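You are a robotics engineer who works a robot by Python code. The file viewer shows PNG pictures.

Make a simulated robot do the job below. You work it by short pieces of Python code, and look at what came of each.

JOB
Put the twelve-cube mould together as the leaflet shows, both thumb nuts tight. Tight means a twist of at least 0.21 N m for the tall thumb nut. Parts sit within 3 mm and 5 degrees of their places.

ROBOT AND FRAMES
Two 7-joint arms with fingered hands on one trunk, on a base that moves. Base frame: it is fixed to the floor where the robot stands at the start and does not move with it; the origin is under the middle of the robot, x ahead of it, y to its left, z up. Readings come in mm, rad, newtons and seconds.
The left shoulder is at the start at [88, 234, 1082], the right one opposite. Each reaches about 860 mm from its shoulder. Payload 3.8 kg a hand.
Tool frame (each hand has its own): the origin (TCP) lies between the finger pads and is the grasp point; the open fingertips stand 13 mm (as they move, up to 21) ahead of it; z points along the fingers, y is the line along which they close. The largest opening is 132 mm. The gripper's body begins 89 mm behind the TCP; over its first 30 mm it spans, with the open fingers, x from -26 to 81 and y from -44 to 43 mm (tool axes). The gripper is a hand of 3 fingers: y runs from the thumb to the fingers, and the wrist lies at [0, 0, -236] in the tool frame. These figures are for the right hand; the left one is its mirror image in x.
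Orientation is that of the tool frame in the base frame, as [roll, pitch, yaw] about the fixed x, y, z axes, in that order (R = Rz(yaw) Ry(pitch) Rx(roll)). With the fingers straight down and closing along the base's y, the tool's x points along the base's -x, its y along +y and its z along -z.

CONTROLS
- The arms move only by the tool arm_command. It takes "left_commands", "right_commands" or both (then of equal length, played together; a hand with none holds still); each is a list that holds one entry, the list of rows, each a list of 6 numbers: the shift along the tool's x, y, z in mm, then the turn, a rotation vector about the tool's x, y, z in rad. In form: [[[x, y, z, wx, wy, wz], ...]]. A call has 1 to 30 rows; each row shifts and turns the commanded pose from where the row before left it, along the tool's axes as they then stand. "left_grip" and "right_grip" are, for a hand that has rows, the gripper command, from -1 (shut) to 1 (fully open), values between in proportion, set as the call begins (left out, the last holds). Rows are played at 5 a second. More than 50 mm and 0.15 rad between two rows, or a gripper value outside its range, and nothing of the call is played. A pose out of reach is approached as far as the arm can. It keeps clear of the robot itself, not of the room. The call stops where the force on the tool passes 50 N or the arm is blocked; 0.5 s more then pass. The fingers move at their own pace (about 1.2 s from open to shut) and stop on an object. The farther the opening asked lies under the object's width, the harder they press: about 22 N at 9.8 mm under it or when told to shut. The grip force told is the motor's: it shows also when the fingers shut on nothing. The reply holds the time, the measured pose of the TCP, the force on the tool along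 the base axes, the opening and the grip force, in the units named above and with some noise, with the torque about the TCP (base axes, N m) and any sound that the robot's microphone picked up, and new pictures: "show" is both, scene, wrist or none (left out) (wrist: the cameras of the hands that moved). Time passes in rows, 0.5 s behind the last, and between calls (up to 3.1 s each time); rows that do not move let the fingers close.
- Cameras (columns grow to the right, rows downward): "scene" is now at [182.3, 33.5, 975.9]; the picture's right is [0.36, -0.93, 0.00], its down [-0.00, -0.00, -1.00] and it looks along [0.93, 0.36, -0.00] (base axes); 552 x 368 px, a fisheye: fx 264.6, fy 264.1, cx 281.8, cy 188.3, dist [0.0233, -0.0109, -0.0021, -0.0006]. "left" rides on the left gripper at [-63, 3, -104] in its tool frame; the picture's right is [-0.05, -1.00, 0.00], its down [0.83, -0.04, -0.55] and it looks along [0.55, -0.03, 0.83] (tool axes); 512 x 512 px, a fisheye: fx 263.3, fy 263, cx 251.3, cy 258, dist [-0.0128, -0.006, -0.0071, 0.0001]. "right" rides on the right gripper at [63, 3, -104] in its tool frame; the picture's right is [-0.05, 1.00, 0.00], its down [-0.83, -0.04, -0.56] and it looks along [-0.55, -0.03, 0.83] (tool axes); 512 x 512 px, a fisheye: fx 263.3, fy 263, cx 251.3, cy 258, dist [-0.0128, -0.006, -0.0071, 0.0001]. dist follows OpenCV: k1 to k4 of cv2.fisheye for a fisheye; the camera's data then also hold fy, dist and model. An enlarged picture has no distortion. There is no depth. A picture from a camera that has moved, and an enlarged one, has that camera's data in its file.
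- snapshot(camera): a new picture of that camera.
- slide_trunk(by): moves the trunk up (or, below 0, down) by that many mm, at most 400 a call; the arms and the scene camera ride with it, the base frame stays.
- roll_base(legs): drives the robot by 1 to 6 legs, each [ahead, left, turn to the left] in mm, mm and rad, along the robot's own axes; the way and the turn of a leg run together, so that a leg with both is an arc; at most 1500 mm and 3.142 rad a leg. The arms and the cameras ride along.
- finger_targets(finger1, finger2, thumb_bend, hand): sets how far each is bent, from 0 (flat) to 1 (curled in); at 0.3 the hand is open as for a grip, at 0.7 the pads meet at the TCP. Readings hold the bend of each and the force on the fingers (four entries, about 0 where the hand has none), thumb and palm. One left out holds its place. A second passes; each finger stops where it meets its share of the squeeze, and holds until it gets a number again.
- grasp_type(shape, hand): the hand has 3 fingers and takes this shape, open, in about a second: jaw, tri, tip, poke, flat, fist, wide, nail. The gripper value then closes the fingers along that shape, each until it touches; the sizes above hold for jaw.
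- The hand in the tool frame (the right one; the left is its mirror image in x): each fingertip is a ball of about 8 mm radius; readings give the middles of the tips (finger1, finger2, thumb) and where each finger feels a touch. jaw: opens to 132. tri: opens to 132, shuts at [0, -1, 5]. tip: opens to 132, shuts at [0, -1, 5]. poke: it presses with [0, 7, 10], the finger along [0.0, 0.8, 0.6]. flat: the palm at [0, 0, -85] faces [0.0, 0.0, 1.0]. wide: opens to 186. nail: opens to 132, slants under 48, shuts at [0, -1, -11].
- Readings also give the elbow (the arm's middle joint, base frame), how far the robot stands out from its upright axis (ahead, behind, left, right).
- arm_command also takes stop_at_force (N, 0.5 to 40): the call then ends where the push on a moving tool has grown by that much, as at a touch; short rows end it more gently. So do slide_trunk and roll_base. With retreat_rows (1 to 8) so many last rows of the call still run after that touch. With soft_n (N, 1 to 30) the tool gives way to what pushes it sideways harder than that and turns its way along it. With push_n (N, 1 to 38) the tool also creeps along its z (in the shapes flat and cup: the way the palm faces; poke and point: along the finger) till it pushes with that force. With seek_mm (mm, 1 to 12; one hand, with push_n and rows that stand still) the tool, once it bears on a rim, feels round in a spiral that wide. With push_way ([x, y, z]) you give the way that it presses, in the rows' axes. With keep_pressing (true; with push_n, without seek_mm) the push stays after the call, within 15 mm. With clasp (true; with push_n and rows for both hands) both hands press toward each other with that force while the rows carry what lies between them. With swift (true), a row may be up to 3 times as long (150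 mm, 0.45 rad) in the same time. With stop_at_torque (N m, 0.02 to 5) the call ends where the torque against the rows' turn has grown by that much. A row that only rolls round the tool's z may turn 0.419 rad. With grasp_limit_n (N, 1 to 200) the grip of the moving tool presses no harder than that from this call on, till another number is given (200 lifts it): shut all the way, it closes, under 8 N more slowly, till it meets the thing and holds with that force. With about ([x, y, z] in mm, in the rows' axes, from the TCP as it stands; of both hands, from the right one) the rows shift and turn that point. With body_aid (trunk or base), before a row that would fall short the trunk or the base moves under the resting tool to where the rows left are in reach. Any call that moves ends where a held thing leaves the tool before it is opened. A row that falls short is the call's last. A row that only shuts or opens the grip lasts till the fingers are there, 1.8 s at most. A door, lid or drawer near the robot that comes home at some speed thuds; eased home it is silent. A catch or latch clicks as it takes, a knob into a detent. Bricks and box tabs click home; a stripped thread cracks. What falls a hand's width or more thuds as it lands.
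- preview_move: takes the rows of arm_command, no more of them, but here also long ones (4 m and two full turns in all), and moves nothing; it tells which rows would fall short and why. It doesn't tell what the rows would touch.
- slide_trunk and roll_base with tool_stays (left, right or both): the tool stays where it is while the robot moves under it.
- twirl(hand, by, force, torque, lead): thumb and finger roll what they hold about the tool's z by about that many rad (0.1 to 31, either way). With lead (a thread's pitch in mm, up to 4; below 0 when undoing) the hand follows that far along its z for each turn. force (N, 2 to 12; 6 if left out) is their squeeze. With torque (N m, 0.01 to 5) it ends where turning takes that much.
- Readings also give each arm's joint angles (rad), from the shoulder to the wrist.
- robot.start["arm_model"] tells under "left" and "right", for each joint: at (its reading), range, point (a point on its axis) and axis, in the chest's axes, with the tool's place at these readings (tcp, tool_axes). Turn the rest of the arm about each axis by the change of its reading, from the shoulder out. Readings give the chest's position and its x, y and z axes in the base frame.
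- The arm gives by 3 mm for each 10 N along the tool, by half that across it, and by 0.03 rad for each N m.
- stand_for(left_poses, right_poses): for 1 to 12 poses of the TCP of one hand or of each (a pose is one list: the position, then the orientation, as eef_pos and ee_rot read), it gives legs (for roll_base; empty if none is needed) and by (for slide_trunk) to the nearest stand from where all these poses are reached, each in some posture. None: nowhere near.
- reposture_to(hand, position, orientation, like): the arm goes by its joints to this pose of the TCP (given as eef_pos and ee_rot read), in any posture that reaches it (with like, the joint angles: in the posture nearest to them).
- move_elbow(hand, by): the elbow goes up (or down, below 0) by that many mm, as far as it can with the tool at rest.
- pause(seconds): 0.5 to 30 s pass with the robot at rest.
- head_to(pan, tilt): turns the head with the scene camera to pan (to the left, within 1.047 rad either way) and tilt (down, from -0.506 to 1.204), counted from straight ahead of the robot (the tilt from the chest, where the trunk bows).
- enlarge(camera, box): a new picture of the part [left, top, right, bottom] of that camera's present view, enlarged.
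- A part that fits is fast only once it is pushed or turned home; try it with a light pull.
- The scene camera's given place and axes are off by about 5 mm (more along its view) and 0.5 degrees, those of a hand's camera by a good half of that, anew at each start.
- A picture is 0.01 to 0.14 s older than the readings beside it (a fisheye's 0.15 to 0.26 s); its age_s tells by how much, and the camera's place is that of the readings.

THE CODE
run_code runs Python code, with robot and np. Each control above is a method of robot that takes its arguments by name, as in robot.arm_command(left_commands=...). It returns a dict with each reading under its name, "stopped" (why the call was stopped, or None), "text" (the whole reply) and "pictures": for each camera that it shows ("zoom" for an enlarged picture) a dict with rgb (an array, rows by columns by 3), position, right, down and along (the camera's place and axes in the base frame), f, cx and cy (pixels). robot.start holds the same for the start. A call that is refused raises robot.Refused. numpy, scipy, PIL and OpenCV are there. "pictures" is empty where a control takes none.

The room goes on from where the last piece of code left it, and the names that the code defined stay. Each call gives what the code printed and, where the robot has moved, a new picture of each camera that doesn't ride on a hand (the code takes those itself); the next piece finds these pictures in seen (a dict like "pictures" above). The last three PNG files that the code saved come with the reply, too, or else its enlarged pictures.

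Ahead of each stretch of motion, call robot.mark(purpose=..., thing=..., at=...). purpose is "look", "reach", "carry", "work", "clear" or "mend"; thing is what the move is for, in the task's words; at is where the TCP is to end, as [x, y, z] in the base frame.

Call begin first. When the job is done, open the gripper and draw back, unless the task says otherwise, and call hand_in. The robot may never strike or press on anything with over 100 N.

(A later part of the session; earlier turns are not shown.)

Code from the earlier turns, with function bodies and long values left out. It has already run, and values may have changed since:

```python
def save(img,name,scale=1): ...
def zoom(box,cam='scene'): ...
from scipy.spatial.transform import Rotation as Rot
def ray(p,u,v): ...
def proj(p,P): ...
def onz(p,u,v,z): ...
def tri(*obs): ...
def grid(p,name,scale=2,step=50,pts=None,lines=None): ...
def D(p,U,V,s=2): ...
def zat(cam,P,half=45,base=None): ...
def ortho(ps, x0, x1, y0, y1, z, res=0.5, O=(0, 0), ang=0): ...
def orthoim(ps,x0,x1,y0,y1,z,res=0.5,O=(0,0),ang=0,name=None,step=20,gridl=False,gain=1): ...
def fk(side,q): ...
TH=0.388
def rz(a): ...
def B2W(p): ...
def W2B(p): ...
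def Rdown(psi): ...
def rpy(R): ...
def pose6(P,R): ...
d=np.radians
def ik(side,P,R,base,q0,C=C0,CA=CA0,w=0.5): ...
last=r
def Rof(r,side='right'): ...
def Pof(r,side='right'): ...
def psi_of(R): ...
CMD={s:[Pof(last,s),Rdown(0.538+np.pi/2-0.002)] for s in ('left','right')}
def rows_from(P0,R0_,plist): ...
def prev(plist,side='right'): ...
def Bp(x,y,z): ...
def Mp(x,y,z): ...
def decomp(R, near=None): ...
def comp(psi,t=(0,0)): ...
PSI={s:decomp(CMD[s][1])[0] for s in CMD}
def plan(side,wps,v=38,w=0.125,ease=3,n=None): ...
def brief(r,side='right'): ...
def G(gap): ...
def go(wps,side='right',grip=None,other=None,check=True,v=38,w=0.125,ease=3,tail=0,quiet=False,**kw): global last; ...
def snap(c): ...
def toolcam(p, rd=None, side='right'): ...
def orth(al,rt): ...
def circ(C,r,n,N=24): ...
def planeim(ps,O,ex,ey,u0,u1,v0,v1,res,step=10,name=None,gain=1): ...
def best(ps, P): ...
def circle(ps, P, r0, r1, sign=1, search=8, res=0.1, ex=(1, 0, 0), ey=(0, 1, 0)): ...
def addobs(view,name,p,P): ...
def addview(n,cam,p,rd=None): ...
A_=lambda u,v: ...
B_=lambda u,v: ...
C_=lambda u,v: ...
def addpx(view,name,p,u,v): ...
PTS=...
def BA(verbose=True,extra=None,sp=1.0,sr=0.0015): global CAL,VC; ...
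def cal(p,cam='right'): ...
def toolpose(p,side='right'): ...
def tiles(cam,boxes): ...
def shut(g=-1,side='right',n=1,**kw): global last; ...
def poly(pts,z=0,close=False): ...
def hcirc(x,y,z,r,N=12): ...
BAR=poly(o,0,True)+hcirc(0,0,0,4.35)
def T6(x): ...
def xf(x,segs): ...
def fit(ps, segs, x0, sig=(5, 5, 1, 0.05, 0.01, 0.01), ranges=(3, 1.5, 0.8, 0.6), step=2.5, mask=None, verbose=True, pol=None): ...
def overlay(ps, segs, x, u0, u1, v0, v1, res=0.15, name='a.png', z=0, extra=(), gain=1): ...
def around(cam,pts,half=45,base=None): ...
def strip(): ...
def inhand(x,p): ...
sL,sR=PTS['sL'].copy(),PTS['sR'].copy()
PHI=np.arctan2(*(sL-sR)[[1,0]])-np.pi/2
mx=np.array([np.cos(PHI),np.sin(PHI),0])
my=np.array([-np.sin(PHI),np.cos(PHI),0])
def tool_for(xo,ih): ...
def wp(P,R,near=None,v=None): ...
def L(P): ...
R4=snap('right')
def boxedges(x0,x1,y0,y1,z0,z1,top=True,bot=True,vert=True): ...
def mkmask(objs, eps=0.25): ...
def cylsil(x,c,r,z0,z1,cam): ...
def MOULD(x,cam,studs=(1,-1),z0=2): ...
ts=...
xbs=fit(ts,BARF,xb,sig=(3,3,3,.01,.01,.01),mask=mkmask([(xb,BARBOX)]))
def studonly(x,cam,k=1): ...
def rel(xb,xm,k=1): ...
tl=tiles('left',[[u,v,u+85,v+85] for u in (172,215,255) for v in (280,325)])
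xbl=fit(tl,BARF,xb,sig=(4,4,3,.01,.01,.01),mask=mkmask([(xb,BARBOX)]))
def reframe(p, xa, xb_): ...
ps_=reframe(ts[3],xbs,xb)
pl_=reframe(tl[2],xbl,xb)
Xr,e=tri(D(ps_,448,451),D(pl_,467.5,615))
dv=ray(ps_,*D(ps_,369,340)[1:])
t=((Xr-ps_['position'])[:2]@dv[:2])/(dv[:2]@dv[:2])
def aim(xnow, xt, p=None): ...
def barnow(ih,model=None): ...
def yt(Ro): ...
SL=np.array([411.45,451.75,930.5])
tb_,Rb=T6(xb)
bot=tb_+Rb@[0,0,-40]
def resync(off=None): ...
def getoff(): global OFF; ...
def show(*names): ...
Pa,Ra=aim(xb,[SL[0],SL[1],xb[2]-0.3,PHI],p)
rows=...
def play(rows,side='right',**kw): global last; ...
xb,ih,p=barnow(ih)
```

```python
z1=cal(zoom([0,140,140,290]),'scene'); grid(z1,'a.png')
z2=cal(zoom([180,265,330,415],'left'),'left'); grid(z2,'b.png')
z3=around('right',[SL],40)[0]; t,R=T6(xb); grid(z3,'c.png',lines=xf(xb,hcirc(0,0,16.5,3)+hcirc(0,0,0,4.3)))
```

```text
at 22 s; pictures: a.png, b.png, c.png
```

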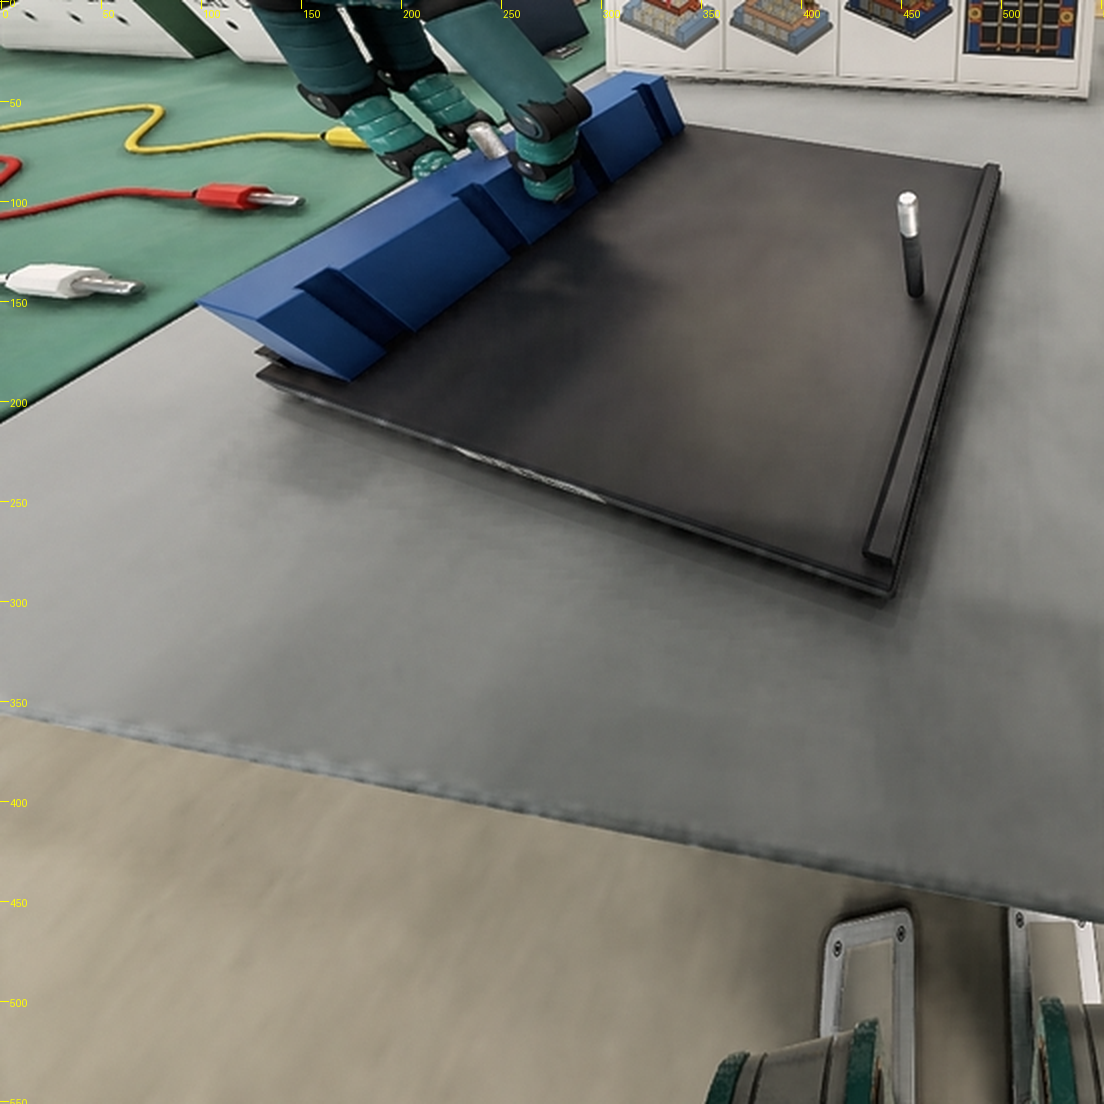

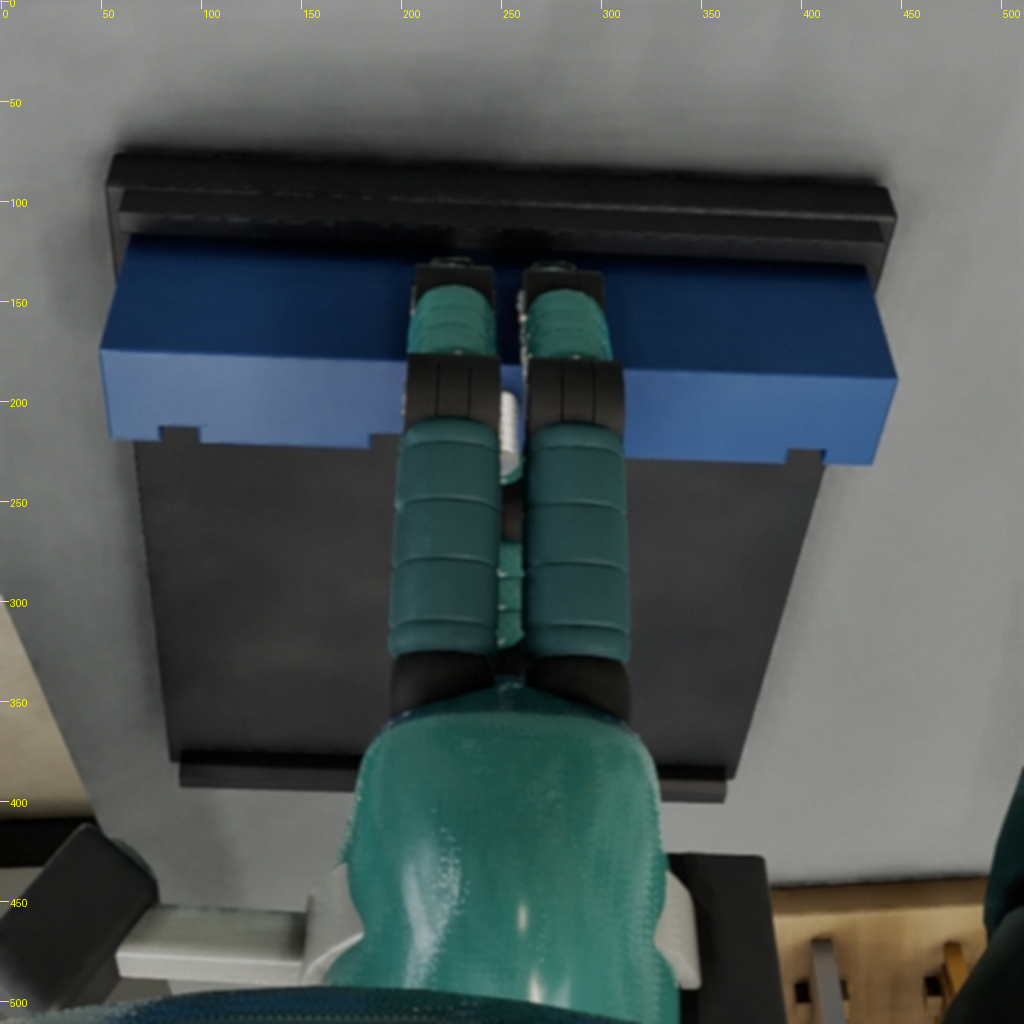

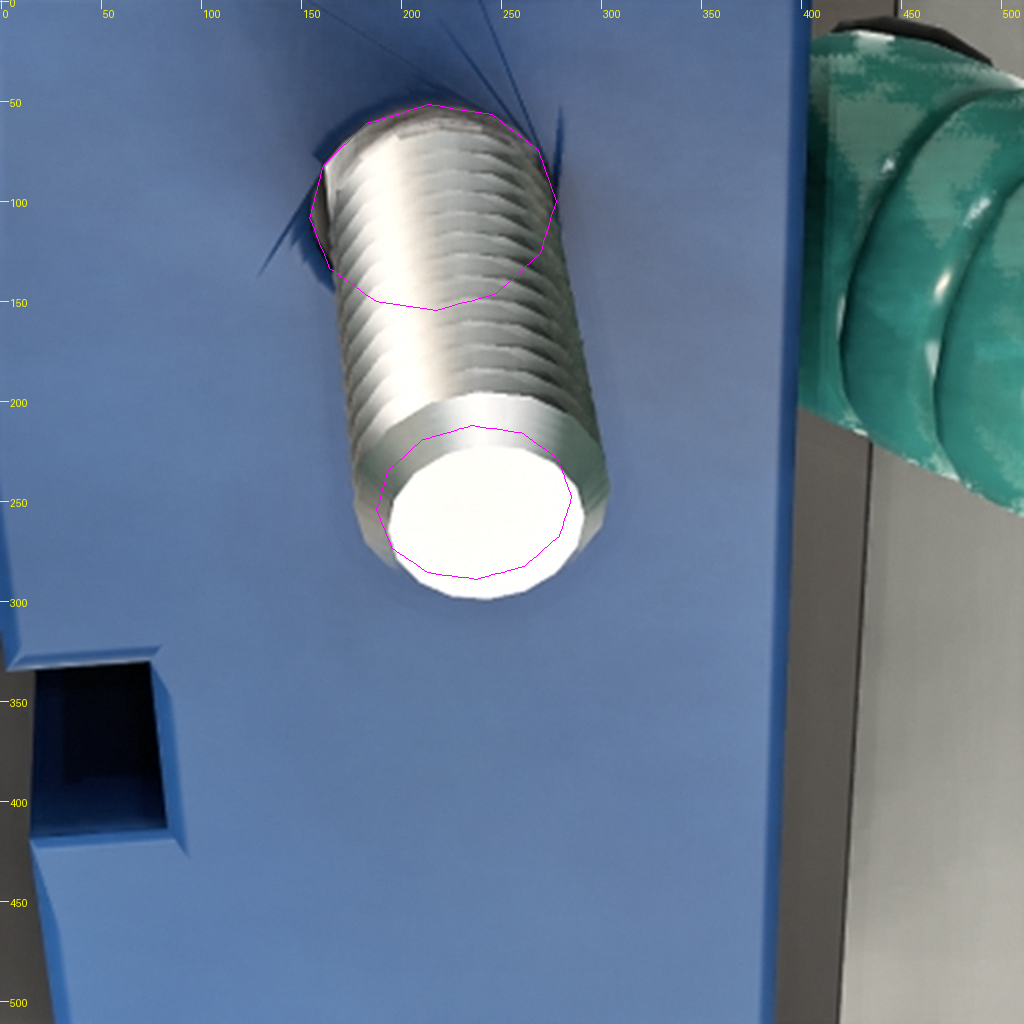

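```python
robot.mark(purpose='clear',thing='first blue side bar',at=L(CMD['right'][0]+[0,0,50]))
shut(G(48))
pL=snap('right'); xL=fit(strip(),BAR,xb,sig=(5,5,4,.05,.03,.03)); getoff(); print(OFF[0])
a2=TH+d(1.9); c2=PTS['h2']-2*np.array([np.cos(a2),np.sin(a2),0]); c2[2]=897
robot.mark(purpose='reach',thing='second blue side bar',at=L(c2))
P0=CMD['right'][0]; ps=PSI['right']
r=go([(P0+[0,0,40],ps,None,25),(Bp(560,170,985),ps+d(8),(0,0)),(Bp(640,-100,995),ps+d(45)),(Bp(770,-340,980),a2+d(168)),(c2+[0,0,48],a2+d(180))],v=40,ease=2.5)
R5=snap('right'); x2=fit(strip(),BAR,list(PTS['h2'])+[a2-d(90)],sig=(5,5,3,.05,.005,.005),ranges=(4,2,1,.6)); grid(R5,'a.png')
```

```text
right t 24.7 stop None P [410.7 449.6 905.6] dP [1.73 0.37 1.  ] psi 104.18 tilt [43.96 12.14] F [-0.4, 0.3, -0.1] T [-0.02, -0.02, 0.0] gap 48.1 gf 0.0
   ff [0.0, 0.0, 0.1, 0.0, 0.0, 0.1] tips [[12.0, 32.4, 4.6], [-12.2, 32.4, 5.4], [0.4, -33.6, 3.9]] q [1.794, -0.021, -1.389, 1.087, 1.581, -1.403, 0.18] trunk [-474.0, 8.0]
   > right joints allow a turn about the tool's z of: [2.793, -3.142]
fit [413.18 451.75 913.73] yaw 14.46 tilt [0.16 0.99] n 195 of 196 inl 185 med 0.01
[2.83 0.17 1.33]
rows 24
right t 30.1 stop None P [907.1 -56.4 944.3] dP [ 0.79  0.05 -0.7 ] psi 203.77 tilt [2.51 1.75] F [-0.7, -0.1, 0.3] T [0.0, -0.01, 0.03] gap 48.1 gf 0.1
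   ff [0.0, 0.0, 0.0, 0.0, 0.0, 0.0] tips [[12.0, 32.4, 4.6], [-12.2, 32.4, 5.4], [0.4, -33.6, 3.9]] q [1.393, 1.208, -1.199, 0.981, 1.641, -1.517, -2.946] trunk [-474.0, 8.0]
   > right joints allow a turn about the tool's z of: [5.934, 0.0]
fit [909.11 -55.03 909.88] yaw -66.01 tilt [-3.38  0.41] n 196 of 196 inl 196 med 0.00
at 30 s; pictures: scene, a.png
```

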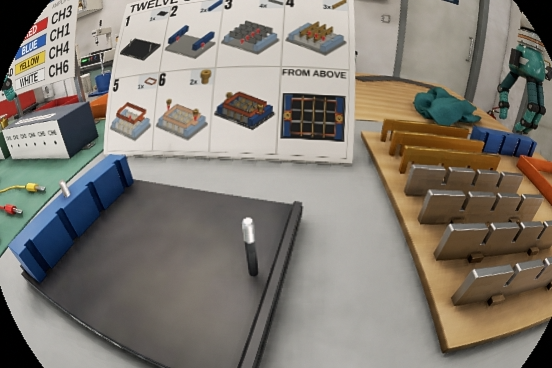

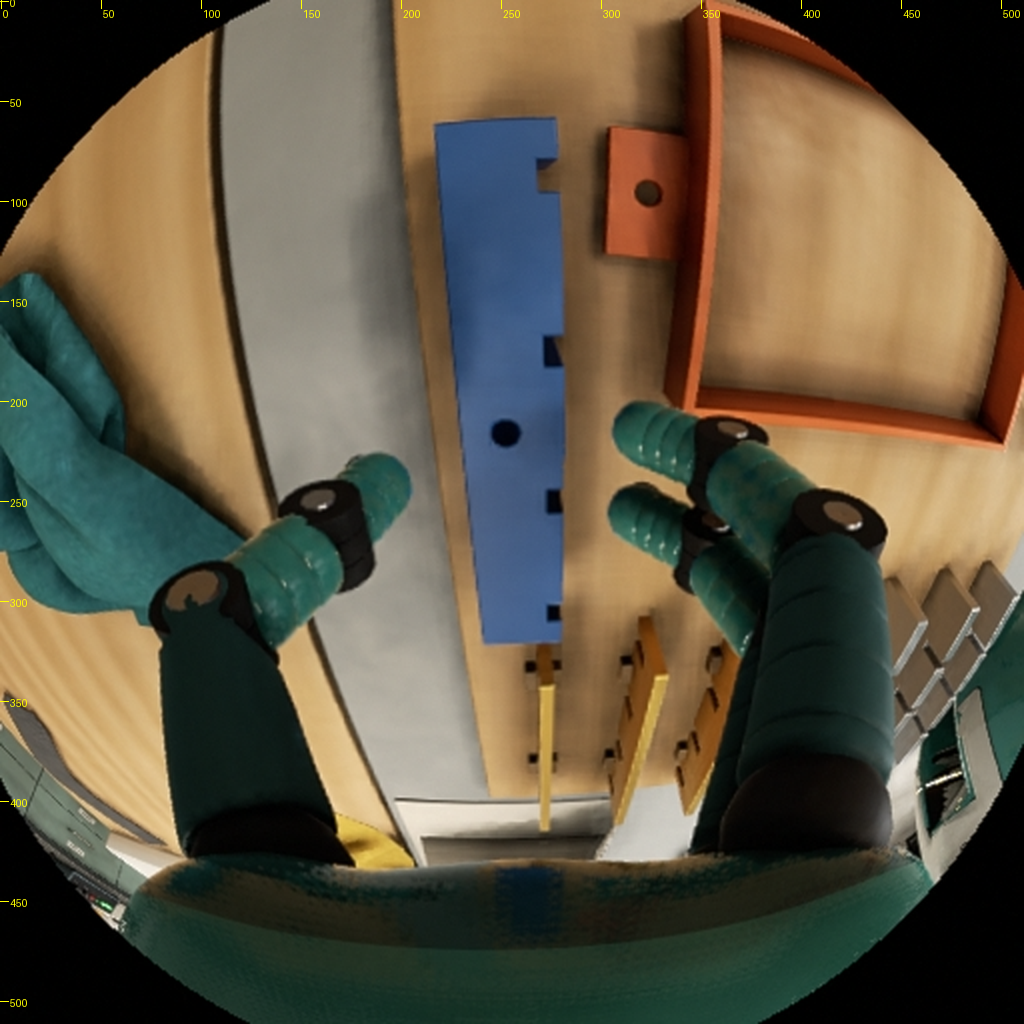

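```python
getoff(); t,R=T6(x2); c2=t+R@[0,-2,0]; c2[2]=897.5
ps=x2[3]+d(270)
r=go([(c2-OFF[0]+[0,0,20],ps+d(.2)),(c2-OFF[0],None,None,18)],ease=1.5)
assert r and r['stopped'] is None and abs(r['right_ft_force'][2])<4
shut()
p=snap('right'); xb=fit(strip(),BAR,x2,sig=(5,5,3,.05,.01,.01)); ih=inhand(xb,p); print(ih[0])
assert last['right_gripper_force']>15
SR=SL-212*my
ih=(ih[0]+[0,0,3],ih[1])
Pt,Rt=tool_for([SR[0],SR[1],SR[2]+51,PHI-np.pi],ih); print(Pt)
robot.mark(purpose='carry',thing='second blue side bar onto the right stud',at=L(Pt-[0,0,68]))
P0=CMD['right'][0]; ps=PSI['right']
r=go([(P0+[0,0,48],ps,None,20),(Bp(770,-365,972),ps-d(12)),(Bp(620,-170,988),ps-d(65)),(Bp(535,10,984),ps-d(96)),wp(Pt-[1,0,-.7],Rt,near=d(104),v=20)],v=36,ease=3)
R6=snap('right'); grid(R6,'a.png'); grid(snap('left'),'b.png')
xb,ih,R6=barnow(ih); print(ih[0])
```

```text
rows 4
right t 31.3 stop None P [905.2 -55.9 895.2] dP [-0.12 -0.7  -2.25] psi 203.77 tilt [2.51 1.75] F [0.1, 0.1, 0.4] T [-0.01, -0.03, 0.02] gap 48.1 gf 0.0
   ff [0.0, 0.1, 0.0, 0.0, 0.0, 0.0] tips [[12.0, 32.4, 4.6], [-12.2, 32.4, 5.4], [0.4, -33.6, 3.9]] q [1.335, 1.169, -1.244, 0.963, 1.653, -1.421, -2.948] trunk [-474.0, 8.0]
   > right joints allow a turn about the tool's z of: [5.934, 0.0]
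right t 33.0 stop None P [905.5 -55.  897.8] dP [0.18 0.2  0.35] psi 203.77 tilt [2.51 1.75] F [0.1, -0.2, 0.2] T [-0.02, 0.02, 0.02] gap 26.4 gf 22.2
   ff [9.8, 9.8, 0.1, 0.1, 20.7, 0.0] tips [[11.4, 20.6, 4.6], [-11.8, 20.5, 5.7], [-0.6, -20.2, 3.6]] q [1.335, 1.169, -1.244, 0.962, 1.653, -1.421, -2.95] trunk [-474.0, 8.0]
   > right_touch: [[10.8, 16.3, 5.3], [-11.8, 16.8, 4.4], [0.2, -14.0, 3.4]]
   > right joints allow a turn about the tool's z of: [5.934, 0.0]
fit [907.54 -54.13 910.46] yaw -66.08 tilt [-4.14  7.06] n 196 of 196 inl 195 med 0.00
[  0.16  -1.59 -12.93]
[463.2  247.72 971.55]
rows 23
right t 34.9 stop stopped in row 8 (right hand): the held thing left the tool; the commanded pose is now the measured one P [853.1 -45.8 979.2] dP [ 390.9  -293.52    6.95] psi 191.91 tilt [ -0.75 -10.98] F [0.6, -0.1, 0.5] T [-0.01, -0.02, 0.01] gap 2.7 gf 0.2
   ff [0.0, 0.0, 0.0, 0.1, 0.0, 0.0] tips [[12.5, 10.7, 4.5], [-12.2, 11.3, 4.6], [-0.3, -8.7, 3.9]] q [1.391, 1.363, -1.169, 1.347, 1.665, -1.546, -2.513] trunk [-475.0, 7.0]
   > right joints allow a turn about the tool's z of: [5.411, -0.349]
   > stopped in row 8 (right hand): the held thing left the tool; the commanded pose is now the measured one
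fit [854.41 -46.05 990.13] yaw -77.68 tilt [13.34  3.37] n 118 of 196 inl 66 med 0.20
[ 0.1  -1.7  -9.97]
at 35 s; pictures: scene, a.png, b.png
```

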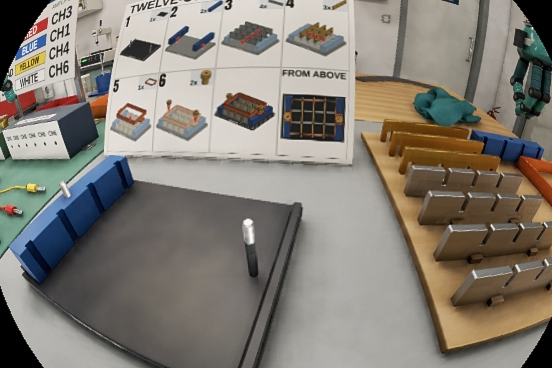

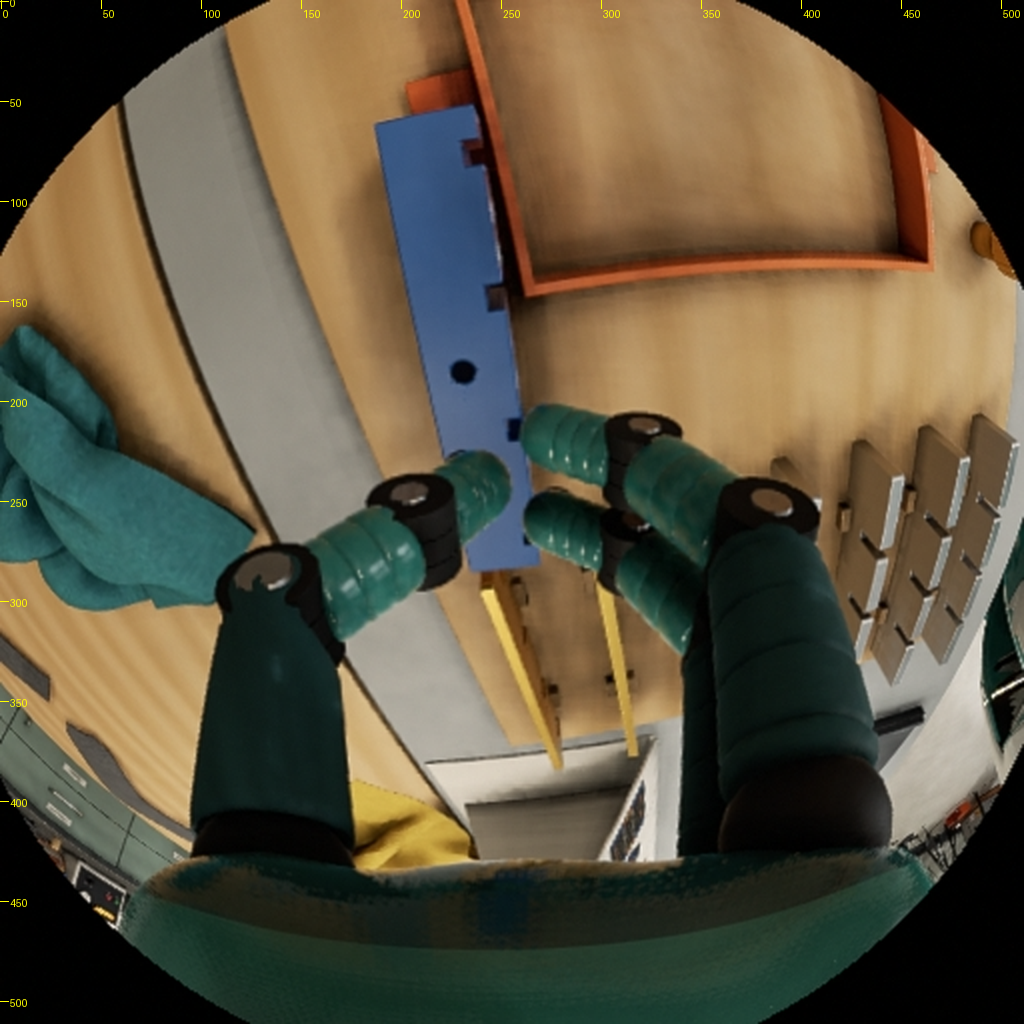

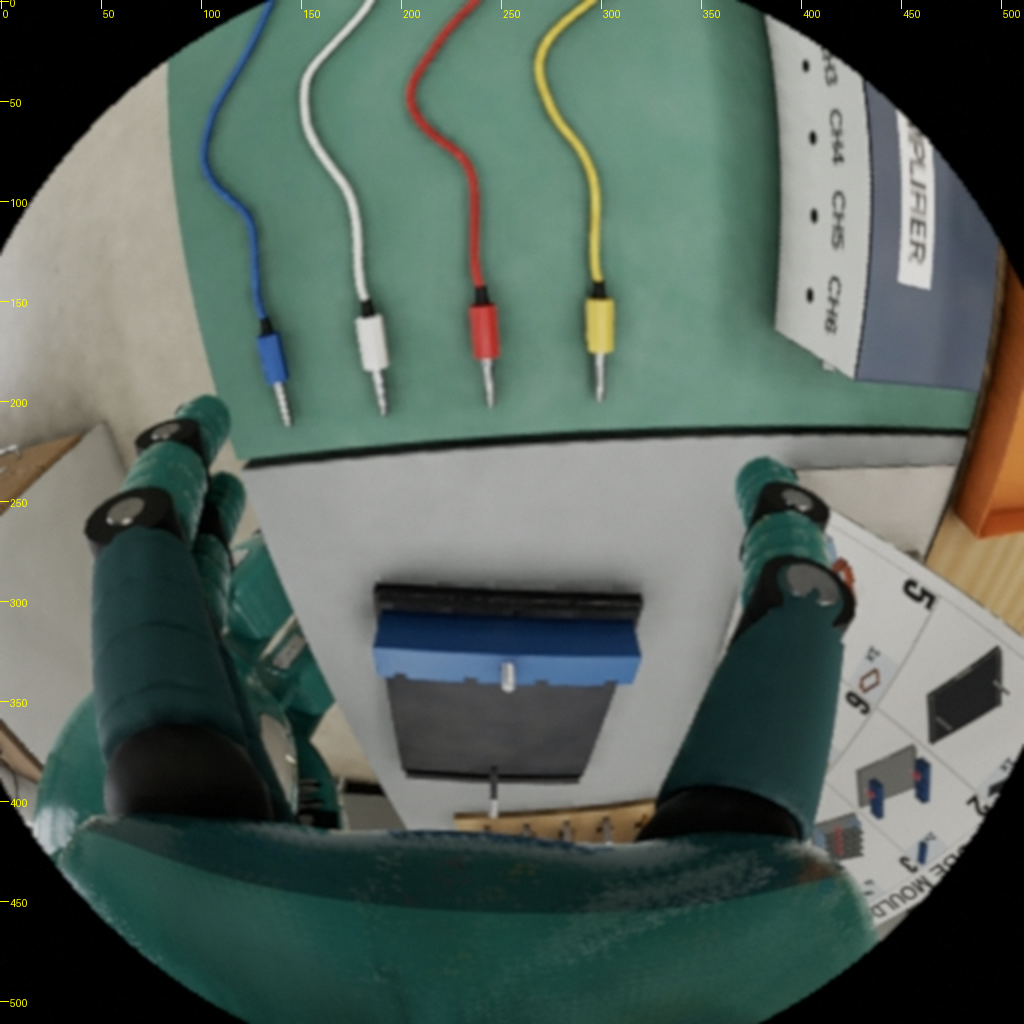

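```python
CMD['right']=[Pof(last),Rof(last)]; P,R=toolpose(R6); CMD['right']=[(P+Pof(last))/2,R]; PSI['right']=decomp(R,d(190))[0]
print(last['text'])
t6=[cal(R6)]+tiles('right',[[u,v,u+130,v+130] for u in (150,250,350) for v in (0,100,200,280)])
orthoim(t6,540,880,-560,-220,910,0.32,ang=TH,name='a.png',gridl=True)
zs=cal(zoom([440,100,552,212]),'scene'); grid(zs,'b.png')
```

```text
clock: 34.9
left_eef_pos: [341.4, 646.7, 1029.6]
left_ee_rot: [3.139, -0.004, -1.317]
left_ft_force: [-0.5, -0.4, 0.3]
left_torque: [0.01, -0.04, 0.02]
left_finger_gap: 132.0
left_gripper_force: 0.0
left_shape: jaw
left_bend: [0.3, 0.3, 0.3]
left_finger forces: [0.1, 0.0, 0.1, 0.0, 0.0, 0.1]
left_fingertips: [[-11.3, 74.0, 5.0], [11.4, 73.2, 4.3], [0.6, -74.5, 4.0]]
left_joint angles: [1.447, 1.62, -1.173, 1.759, -1.347, 1.574, 0.206]
left_elbow: [44.7, 607.5, 1257.4]
right_eef_pos: [853.1, -45.8, 979.2]
right_ee_rot: [-3.131, -0.003, -1.363]
right_ft_force: [0.6, -0.1, 0.5]
right_torque: [-0.01, -0.02, 0.01]
right_finger_gap: 2.7
right_gripper_force: 0.2
right_shape: jaw
right_bend: [0.68, 0.69, 0.7]
right_finger forces: [0.0, 0.0, 0.0, 0.1, 0.0, 0.0]
right_fingertips: [[12.5, 10.7, 4.5], [-12.2, 11.3, 4.6], [-0.3, -8.7, 3.9]]
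right_joint angles: [1.391, 1.363, -1.169, 1.347, 1.665, -1.546, -2.513]
right_elbow: [628.9, -249.2, 1218.3]
right joints allow a turn about the tool's z of: [5.411, -0.349]
trunk travel left (down, up): [-475.0, 7.0]
robot x, y, heading: [187.1, 68.4, 0.538]
stands out: [569.0, 280.0, 601.0, 567.0]
chest position: [176.3, 66.7, 1178.4]
chest axes: [[0.8487, 0.5044, -0.1588], [-0.5109, 0.8596, 0.0], [0.1365, 0.0811, 0.9873]]
head pan, tilt: [-0.051, 0.62]
stopped in row 8 (right hand): the held thing left the tool; the commanded pose is now the measured one
at 35 s; pictures: a.png, b.png
```

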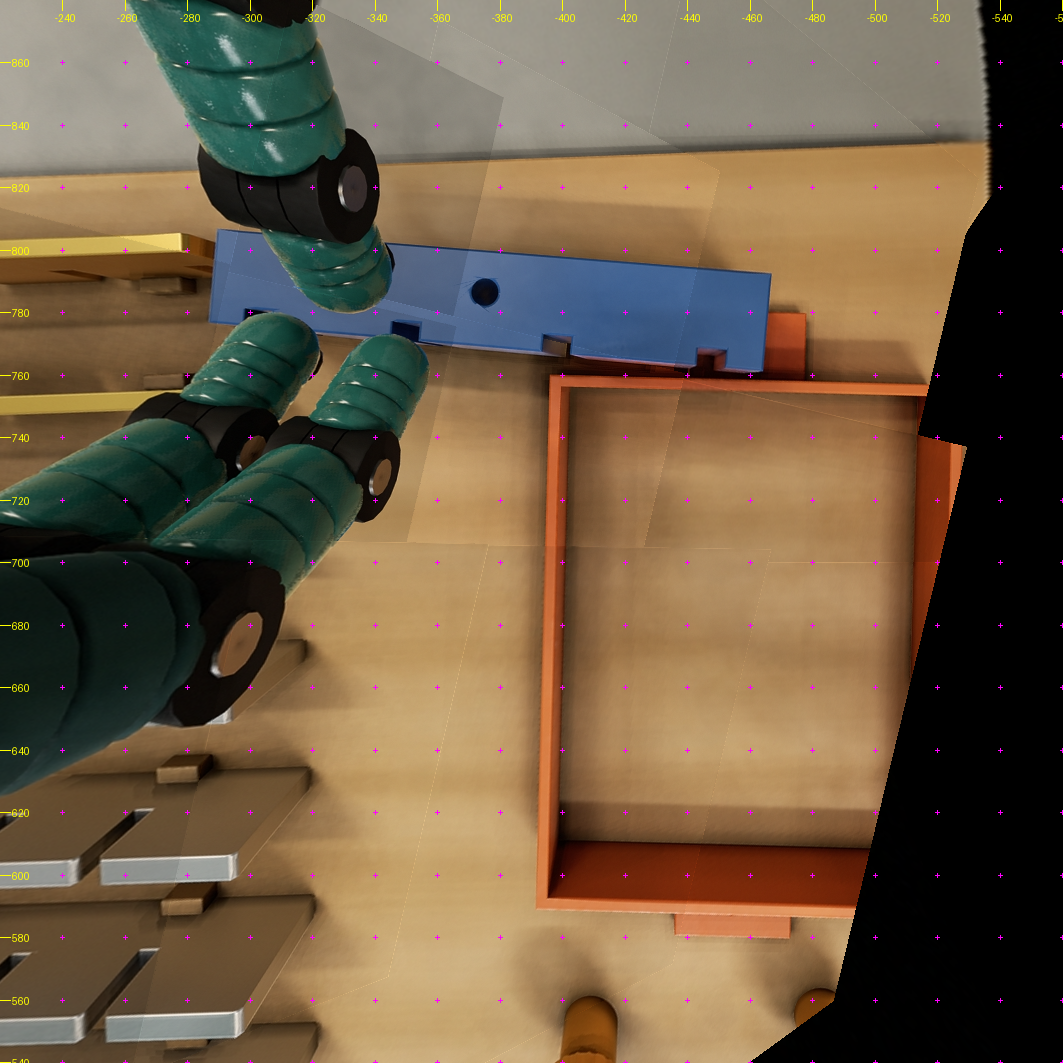

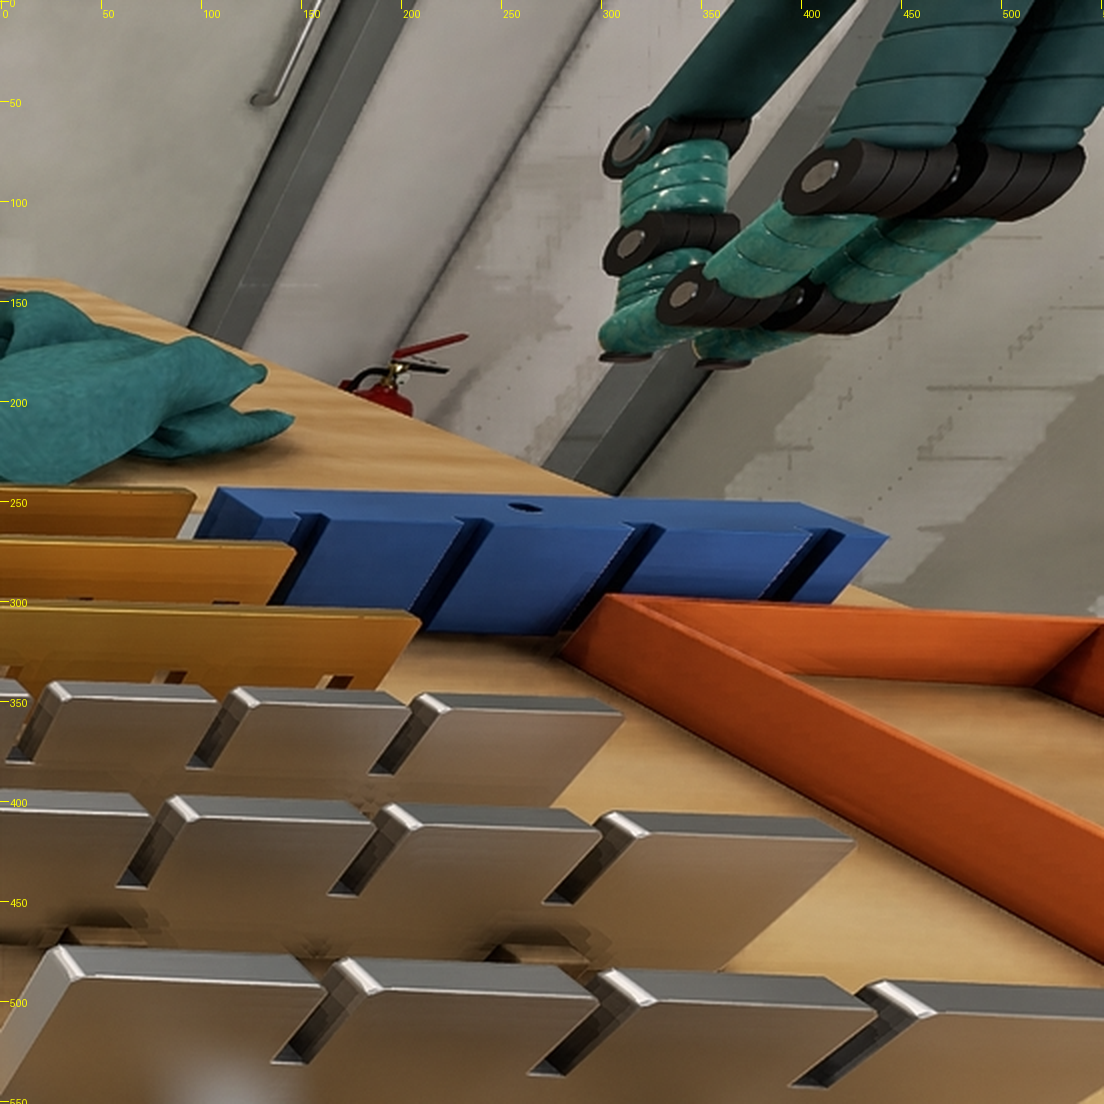

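```python
tb=tiles('right',[[180,v,280,v+100] for v in (40,110,190)])
x2=fit(tb,BAR,list(Bp(786,-376,913))+[TH-d(94.6),0,0],sig=(5,5,4,.05,.05,.05),ranges=(4,3,2,1,.6)); overlay(tb,BAR,x2,-100,100,-40,30,name='a.png')
t,R=T6(x2); print(W2B(t),[W2B(t+R@[s,0,-40]) for s in (-88,88)])
planeim(t6,Bp(760,-392,895),B2W([0,-1,0]),B2W([-1,0,0]),-60,110,-50,40,0.15,name='b.png')
for s in (12,-12): print(W2B(t+R@[s,-2-30,-20]))
```

```text
fit [869.87 -50.84 914.26] yaw -72.88 tilt [-39.82 -12.16] n 188 of 196 inl 171 med 0.02
[ 785.98 -376.16  914.26] [array([ 793.66, -290.25,  870.63]), array([ 778.  , -465.39,  877.96])]
[ 752.96 -386.08  894.78]
[ 755.1  -362.2   893.78]
at 35 s; pictures: a.png, b.png
```

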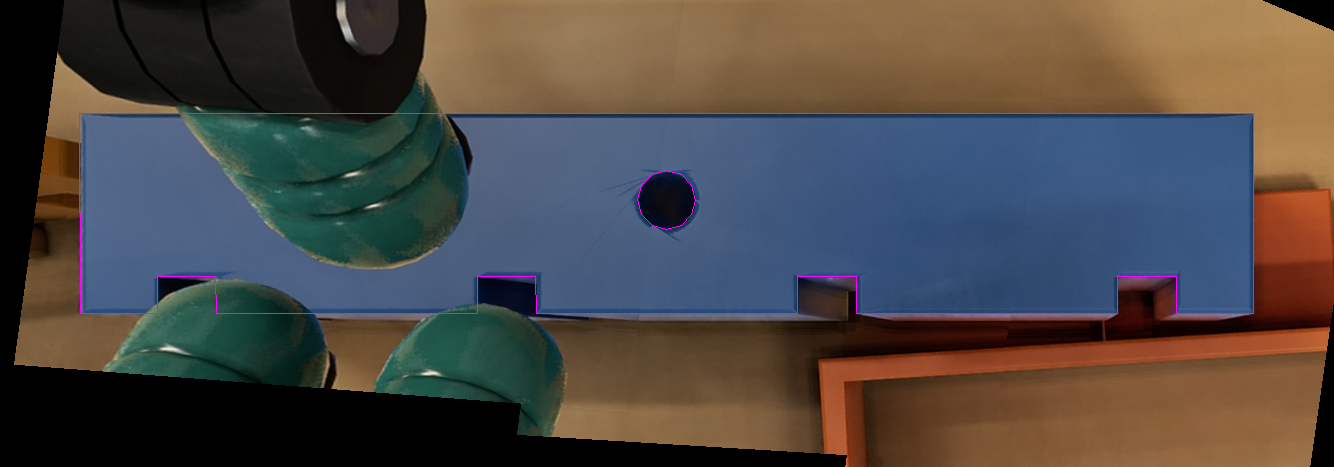

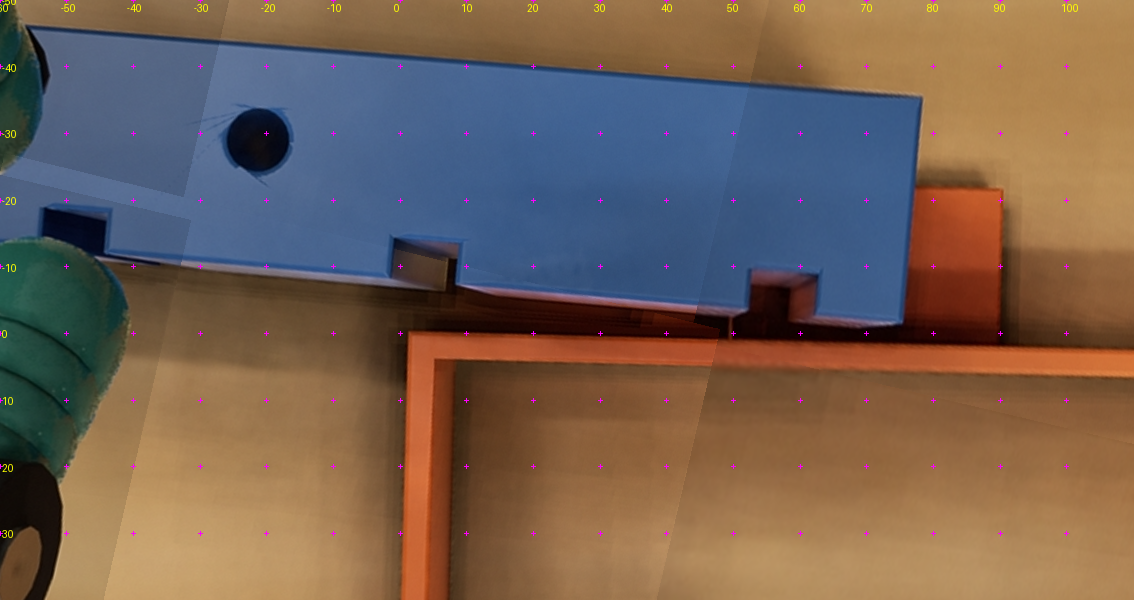

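```python
t,R=T6(x2); Rt=R@np.diag([1,-1,-1.]); Pt=t+R@[-0.8,-2,-15]; print(Pt,np.degrees(decomp(Rt,d(190))[0]))
robot.mark(purpose='mend',thing='second blue side bar, slipped onto the tray',at=L(Pt))
getoff(); print(OFF[0])
r=go([wp(Pt+R@[0,0,36]-OFF[0],Rt,v=22),wp(Pt+R@[0,0,26]-OFF[0],Rt,v=12)],grip=G(44),ease=1.5)
p=snap('right'); x2=fit(strip(),BAR,x2,sig=(5,5,4,.05,.02,.02)); ihh=inhand(x2,p); print(ihh[0],ihh[1]*100)
grid(p,'a.png')
```

```text
[867.91 -51.26 899.24] 197.1214243186997
[-0.13 -0.26  0.47]
rows 5
right t 36.4 stop None P [866.1 -49.6 923.1] dP [-1.62  0.36 -1.65] psi 196.88 tilt [-39.23  -5.02] F [0.7, -0.1, 0.3] T [0.02, -0.01, 0.02] gap 42.5 gf 0.1
   ff [0.0, 0.0, 0.0, 0.1, 0.0, 0.0] tips [[12.7, 30.0, 6.3], [-11.8, 30.0, 4.3], [0.1, -30.7, 4.6]] q [1.321, 1.281, -1.194, 1.253, 1.604, -1.48, -2.639] trunk [-475.0, 7.0]
   > right joints allow a turn about the tool's z of: [5.585, -0.349]
fit [870.67 -49.99 914.29] yaw -72.97 tilt [-39.06 -11.37] n 196 of 196 inl 196 med 0.00
[ 0.8  -3.01 10.14] [[ 100.     -0.15    0.06]
 [  -0.15 -100.      0.19]
 [   0.06   -0.19 -100.  ]]
at 36 s; pictures: scene, a.png
```

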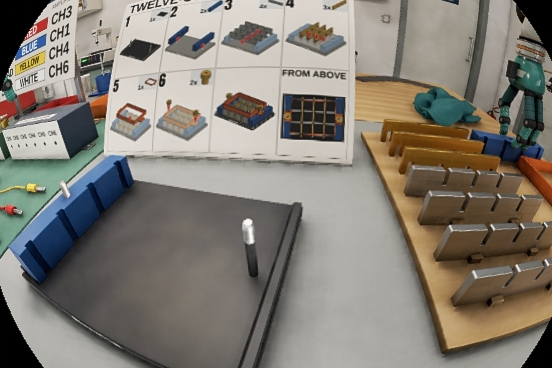

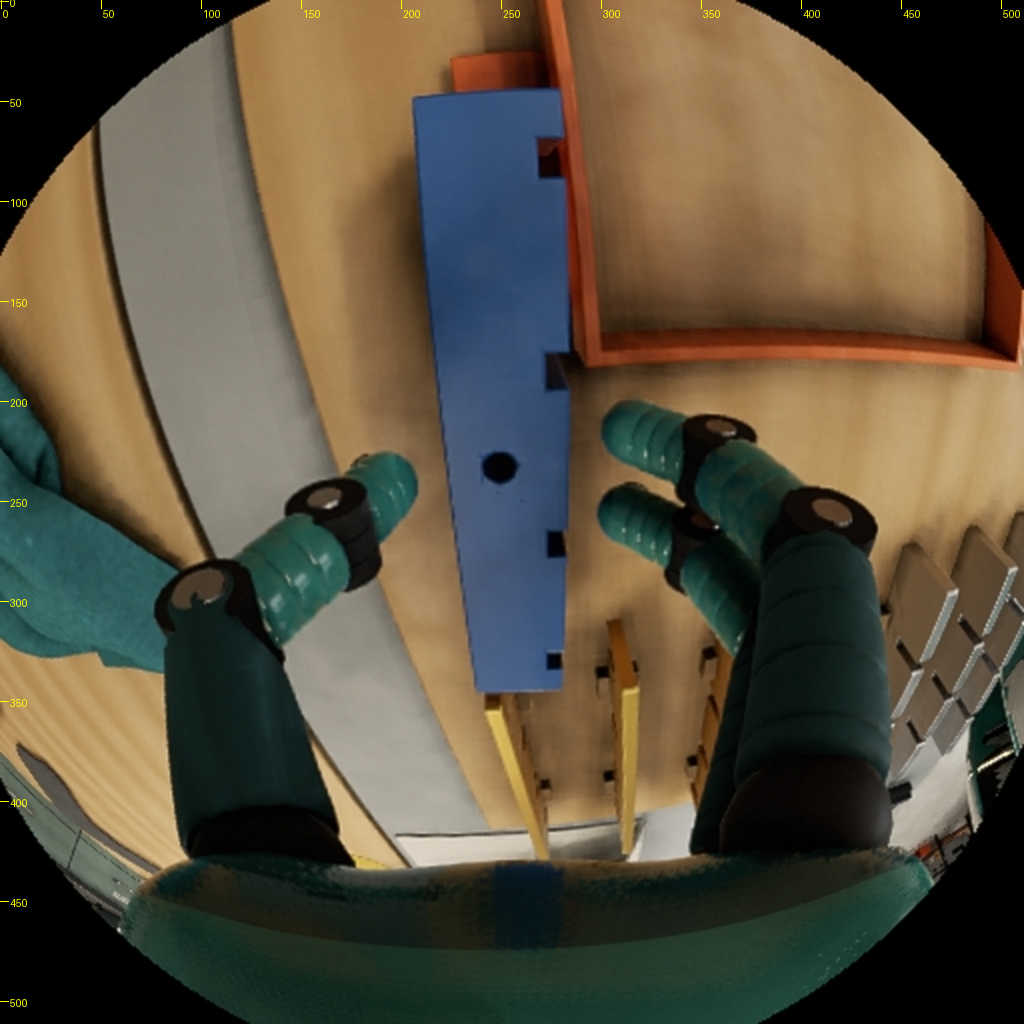

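```python
r=play([[0.1,-0.5,6,0,0,0],[0.1,-0.4,10,0,0,0],[0,0,7,0,0,0],[0,0,3,0,0,0]])
p=snap('right'); x2=fit(strip(),BAR,x2,sig=(5,5,4,.05,.02,.02)); ih=inhand(x2,p); print(ih[0])
shut()
xb,ih,p=barnow(ih); print(ih[0],ih[1]*100)
P0=CMD['right'][0]
r=go([(P0+[0,0,14],None,None,4)],ease=1.5,tail=2)
xb,ih,p=barnow(ih); print(ih[0],ih[1]*100)
```

```text
right t 37.5 stop None P [868.1 -50.5 895.2] dP [-0.85  0.42 -3.58] psi 196.83 tilt [-39.24  -4.98] F [0.4, -0.1, -0.1] T [-0.01, -0.04, 0.04] gap 42.5 gf 0.1
   ff [0.1, 0.0, 0.0, 0.0, 0.0, 0.0] tips [[12.7, 30.0, 6.3], [-11.8, 30.0, 4.3], [0.1, -30.7, 4.6]] q [1.279, 1.257, -1.197, 1.232, 1.588, -1.433, -2.646] trunk [-475.0, 7.0]
   > right joints allow a turn about the tool's z of: [5.585, -0.349]
fit [870.27 -50.24 912.65] yaw -72.89 tilt [-37.7  -10.21] n 196 of 196 inl 196 med 0.00
[  0.33  -2.33 -15.74]
right t 38.7 stop None P [868.1 -50.2 894.9] dP [-0.85  0.72 -3.88] psi 196.88 tilt [-39.23  -5.02] F [0.0, 0.2, -0.5] T [0.02, 0.0, 0.01] gap 24.6 gf 21.8
   ff [8.9, 7.9, 0.0, 0.1, 17.1, 0.0] tips [[12.4, 21.4, 4.4], [-11.4, 20.8, 4.8], [0.4, -20.8, 4.3]] q [1.279, 1.257, -1.197, 1.232, 1.588, -1.433, -2.646] trunk [-475.0, 7.0]
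   > right_touch: [[12.1, 15.5, 5.4], [-11.9, 15.3, 5.5], [0.1, -14.6, 3.9]]
   > right joints allow a turn about the tool's z of: [5.585, -0.349]
fit [870.58 -50.14 913.05] yaw -72.90 tilt [-37.45  -9.13] n 196 of 196 inl 195 med 0.00
[  0.62  -2.52 -16.43] [[ 100.     -0.22    0.07]
 [  -0.22 -100.      0.16]
 [   0.07   -0.16 -100.  ]]
rows 7
right t 41.0 stop None P [868.4 -51.1 911. ] dP [-0.55 -0.18 -1.78] psi 196.88 tilt [-37.32  -4.44] F [-0.4, -0.4, -15.6] T [0.02, 0.01, -0.02] gap 24.3 gf 22.1
   ff [9.7, 9.1, 0.0, 0.1, 18.5, 0.0] tips [[11.7, 20.8, 5.2], [-11.4, 20.8, 4.8], [0.4, -20.8, 4.3]] q [1.316, 1.272, -1.222, 1.243, 1.609, -1.447, -2.644] trunk [-475.0, 7.0]
   > right_touch: [[9.8, 14.5, 4.8], [-12.4, 14.8, 4.9], [-0.3, -14.7, 4.6]]
   > right joints allow a turn about the tool's z of: [5.585, -0.349]
fit [871.3  -51.08 926.37] yaw -72.70 tilt [16.26  1.05] n 182 of 196 inl 181 med 0.00
[  1.74  -2.01 -15.09] [[  99.85   -0.51    5.49]
 [  -0.54 -100.      0.63]
 [   5.49   -0.66  -99.85]]
at 41 s; pictures: scene, 274_zoom.png, 275_zoom.png, 276_zoom.png
```

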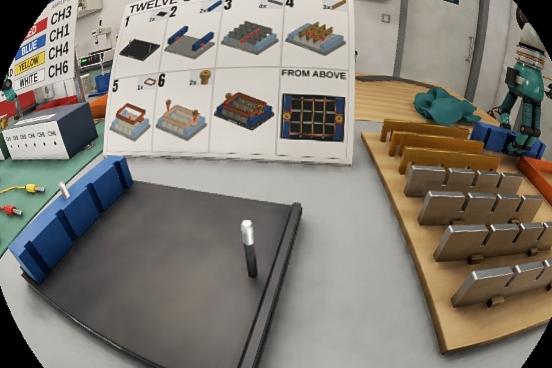

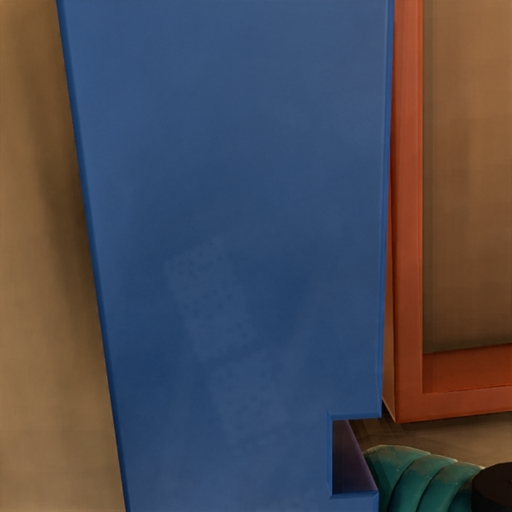

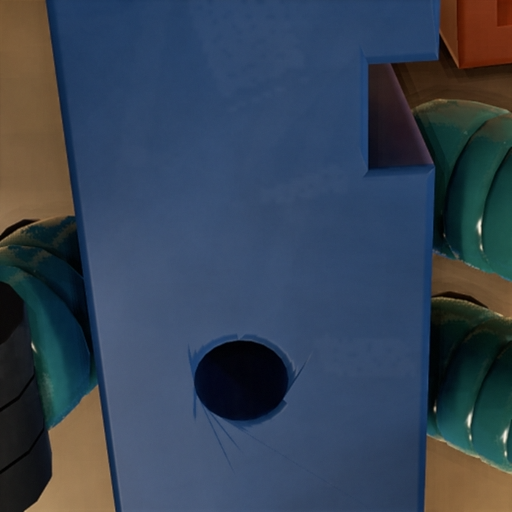

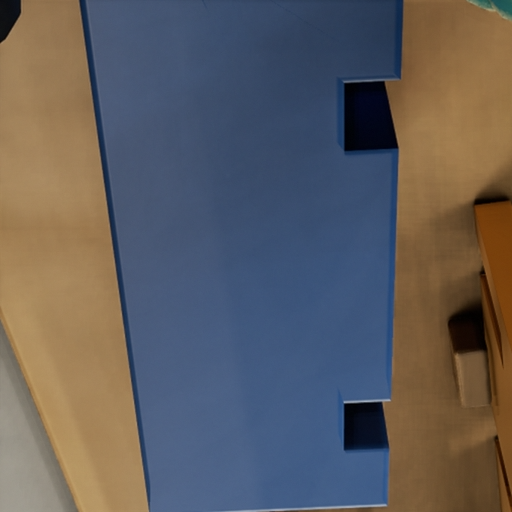

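```python
robot.mark(purpose='carry',thing='second blue side bar onto the right stud',at=[463,247,900])
Pa,Ra=aim(xb,[xb[0],xb[1],xb[2]+36,xb[3],0,0],p)
r=go([wp(Pa,Ra)],v=6,ease=2,tail=0)
xb,ih,p=barnow(ih); print(ih[0],ih[1]*100)
```

```text
rows 8
right t 42.8 stop None P [868.8 -51.5 945.7] dP [-0.17 -0.33 -3.07] psi 196.99 tilt [-53.49  -6.32] F [0.2, 0.1, -14.9] T [0.04, 0.01, -0.03] gap 24.3 gf 21.7
   ff [9.6, 9.0, 0.0, 0.1, 18.5, 0.0] tips [[11.7, 20.8, 5.2], [-11.4, 20.8, 4.8], [0.4, -20.8, 4.3]] q [1.37, 1.29, -1.203, 1.248, 1.611, -1.532, -2.639] trunk [-475.0, 7.0]
   > right_touch: [[11.5, 15.2, 5.2], [-11.6, 15.3, 4.6], [-0.3, -15.7, 4.7]]
   > right joints allow a turn about the tool's z of: [5.585, -0.349]
fit [871.18 -50.77 961.38] yaw -72.69 tilt [8.71 1.26] n 181 of 196 inl 180 med 0.00
[  1.95  -1.95 -14.9 ] [[ 99.79  -0.48   6.49]
 [ -0.56 -99.99   1.3 ]
 [  6.49  -1.33 -99.78]]
at 43 s; pictures: scene, 282_zoom.png, 283_zoom.png, 284_zoom.png
```

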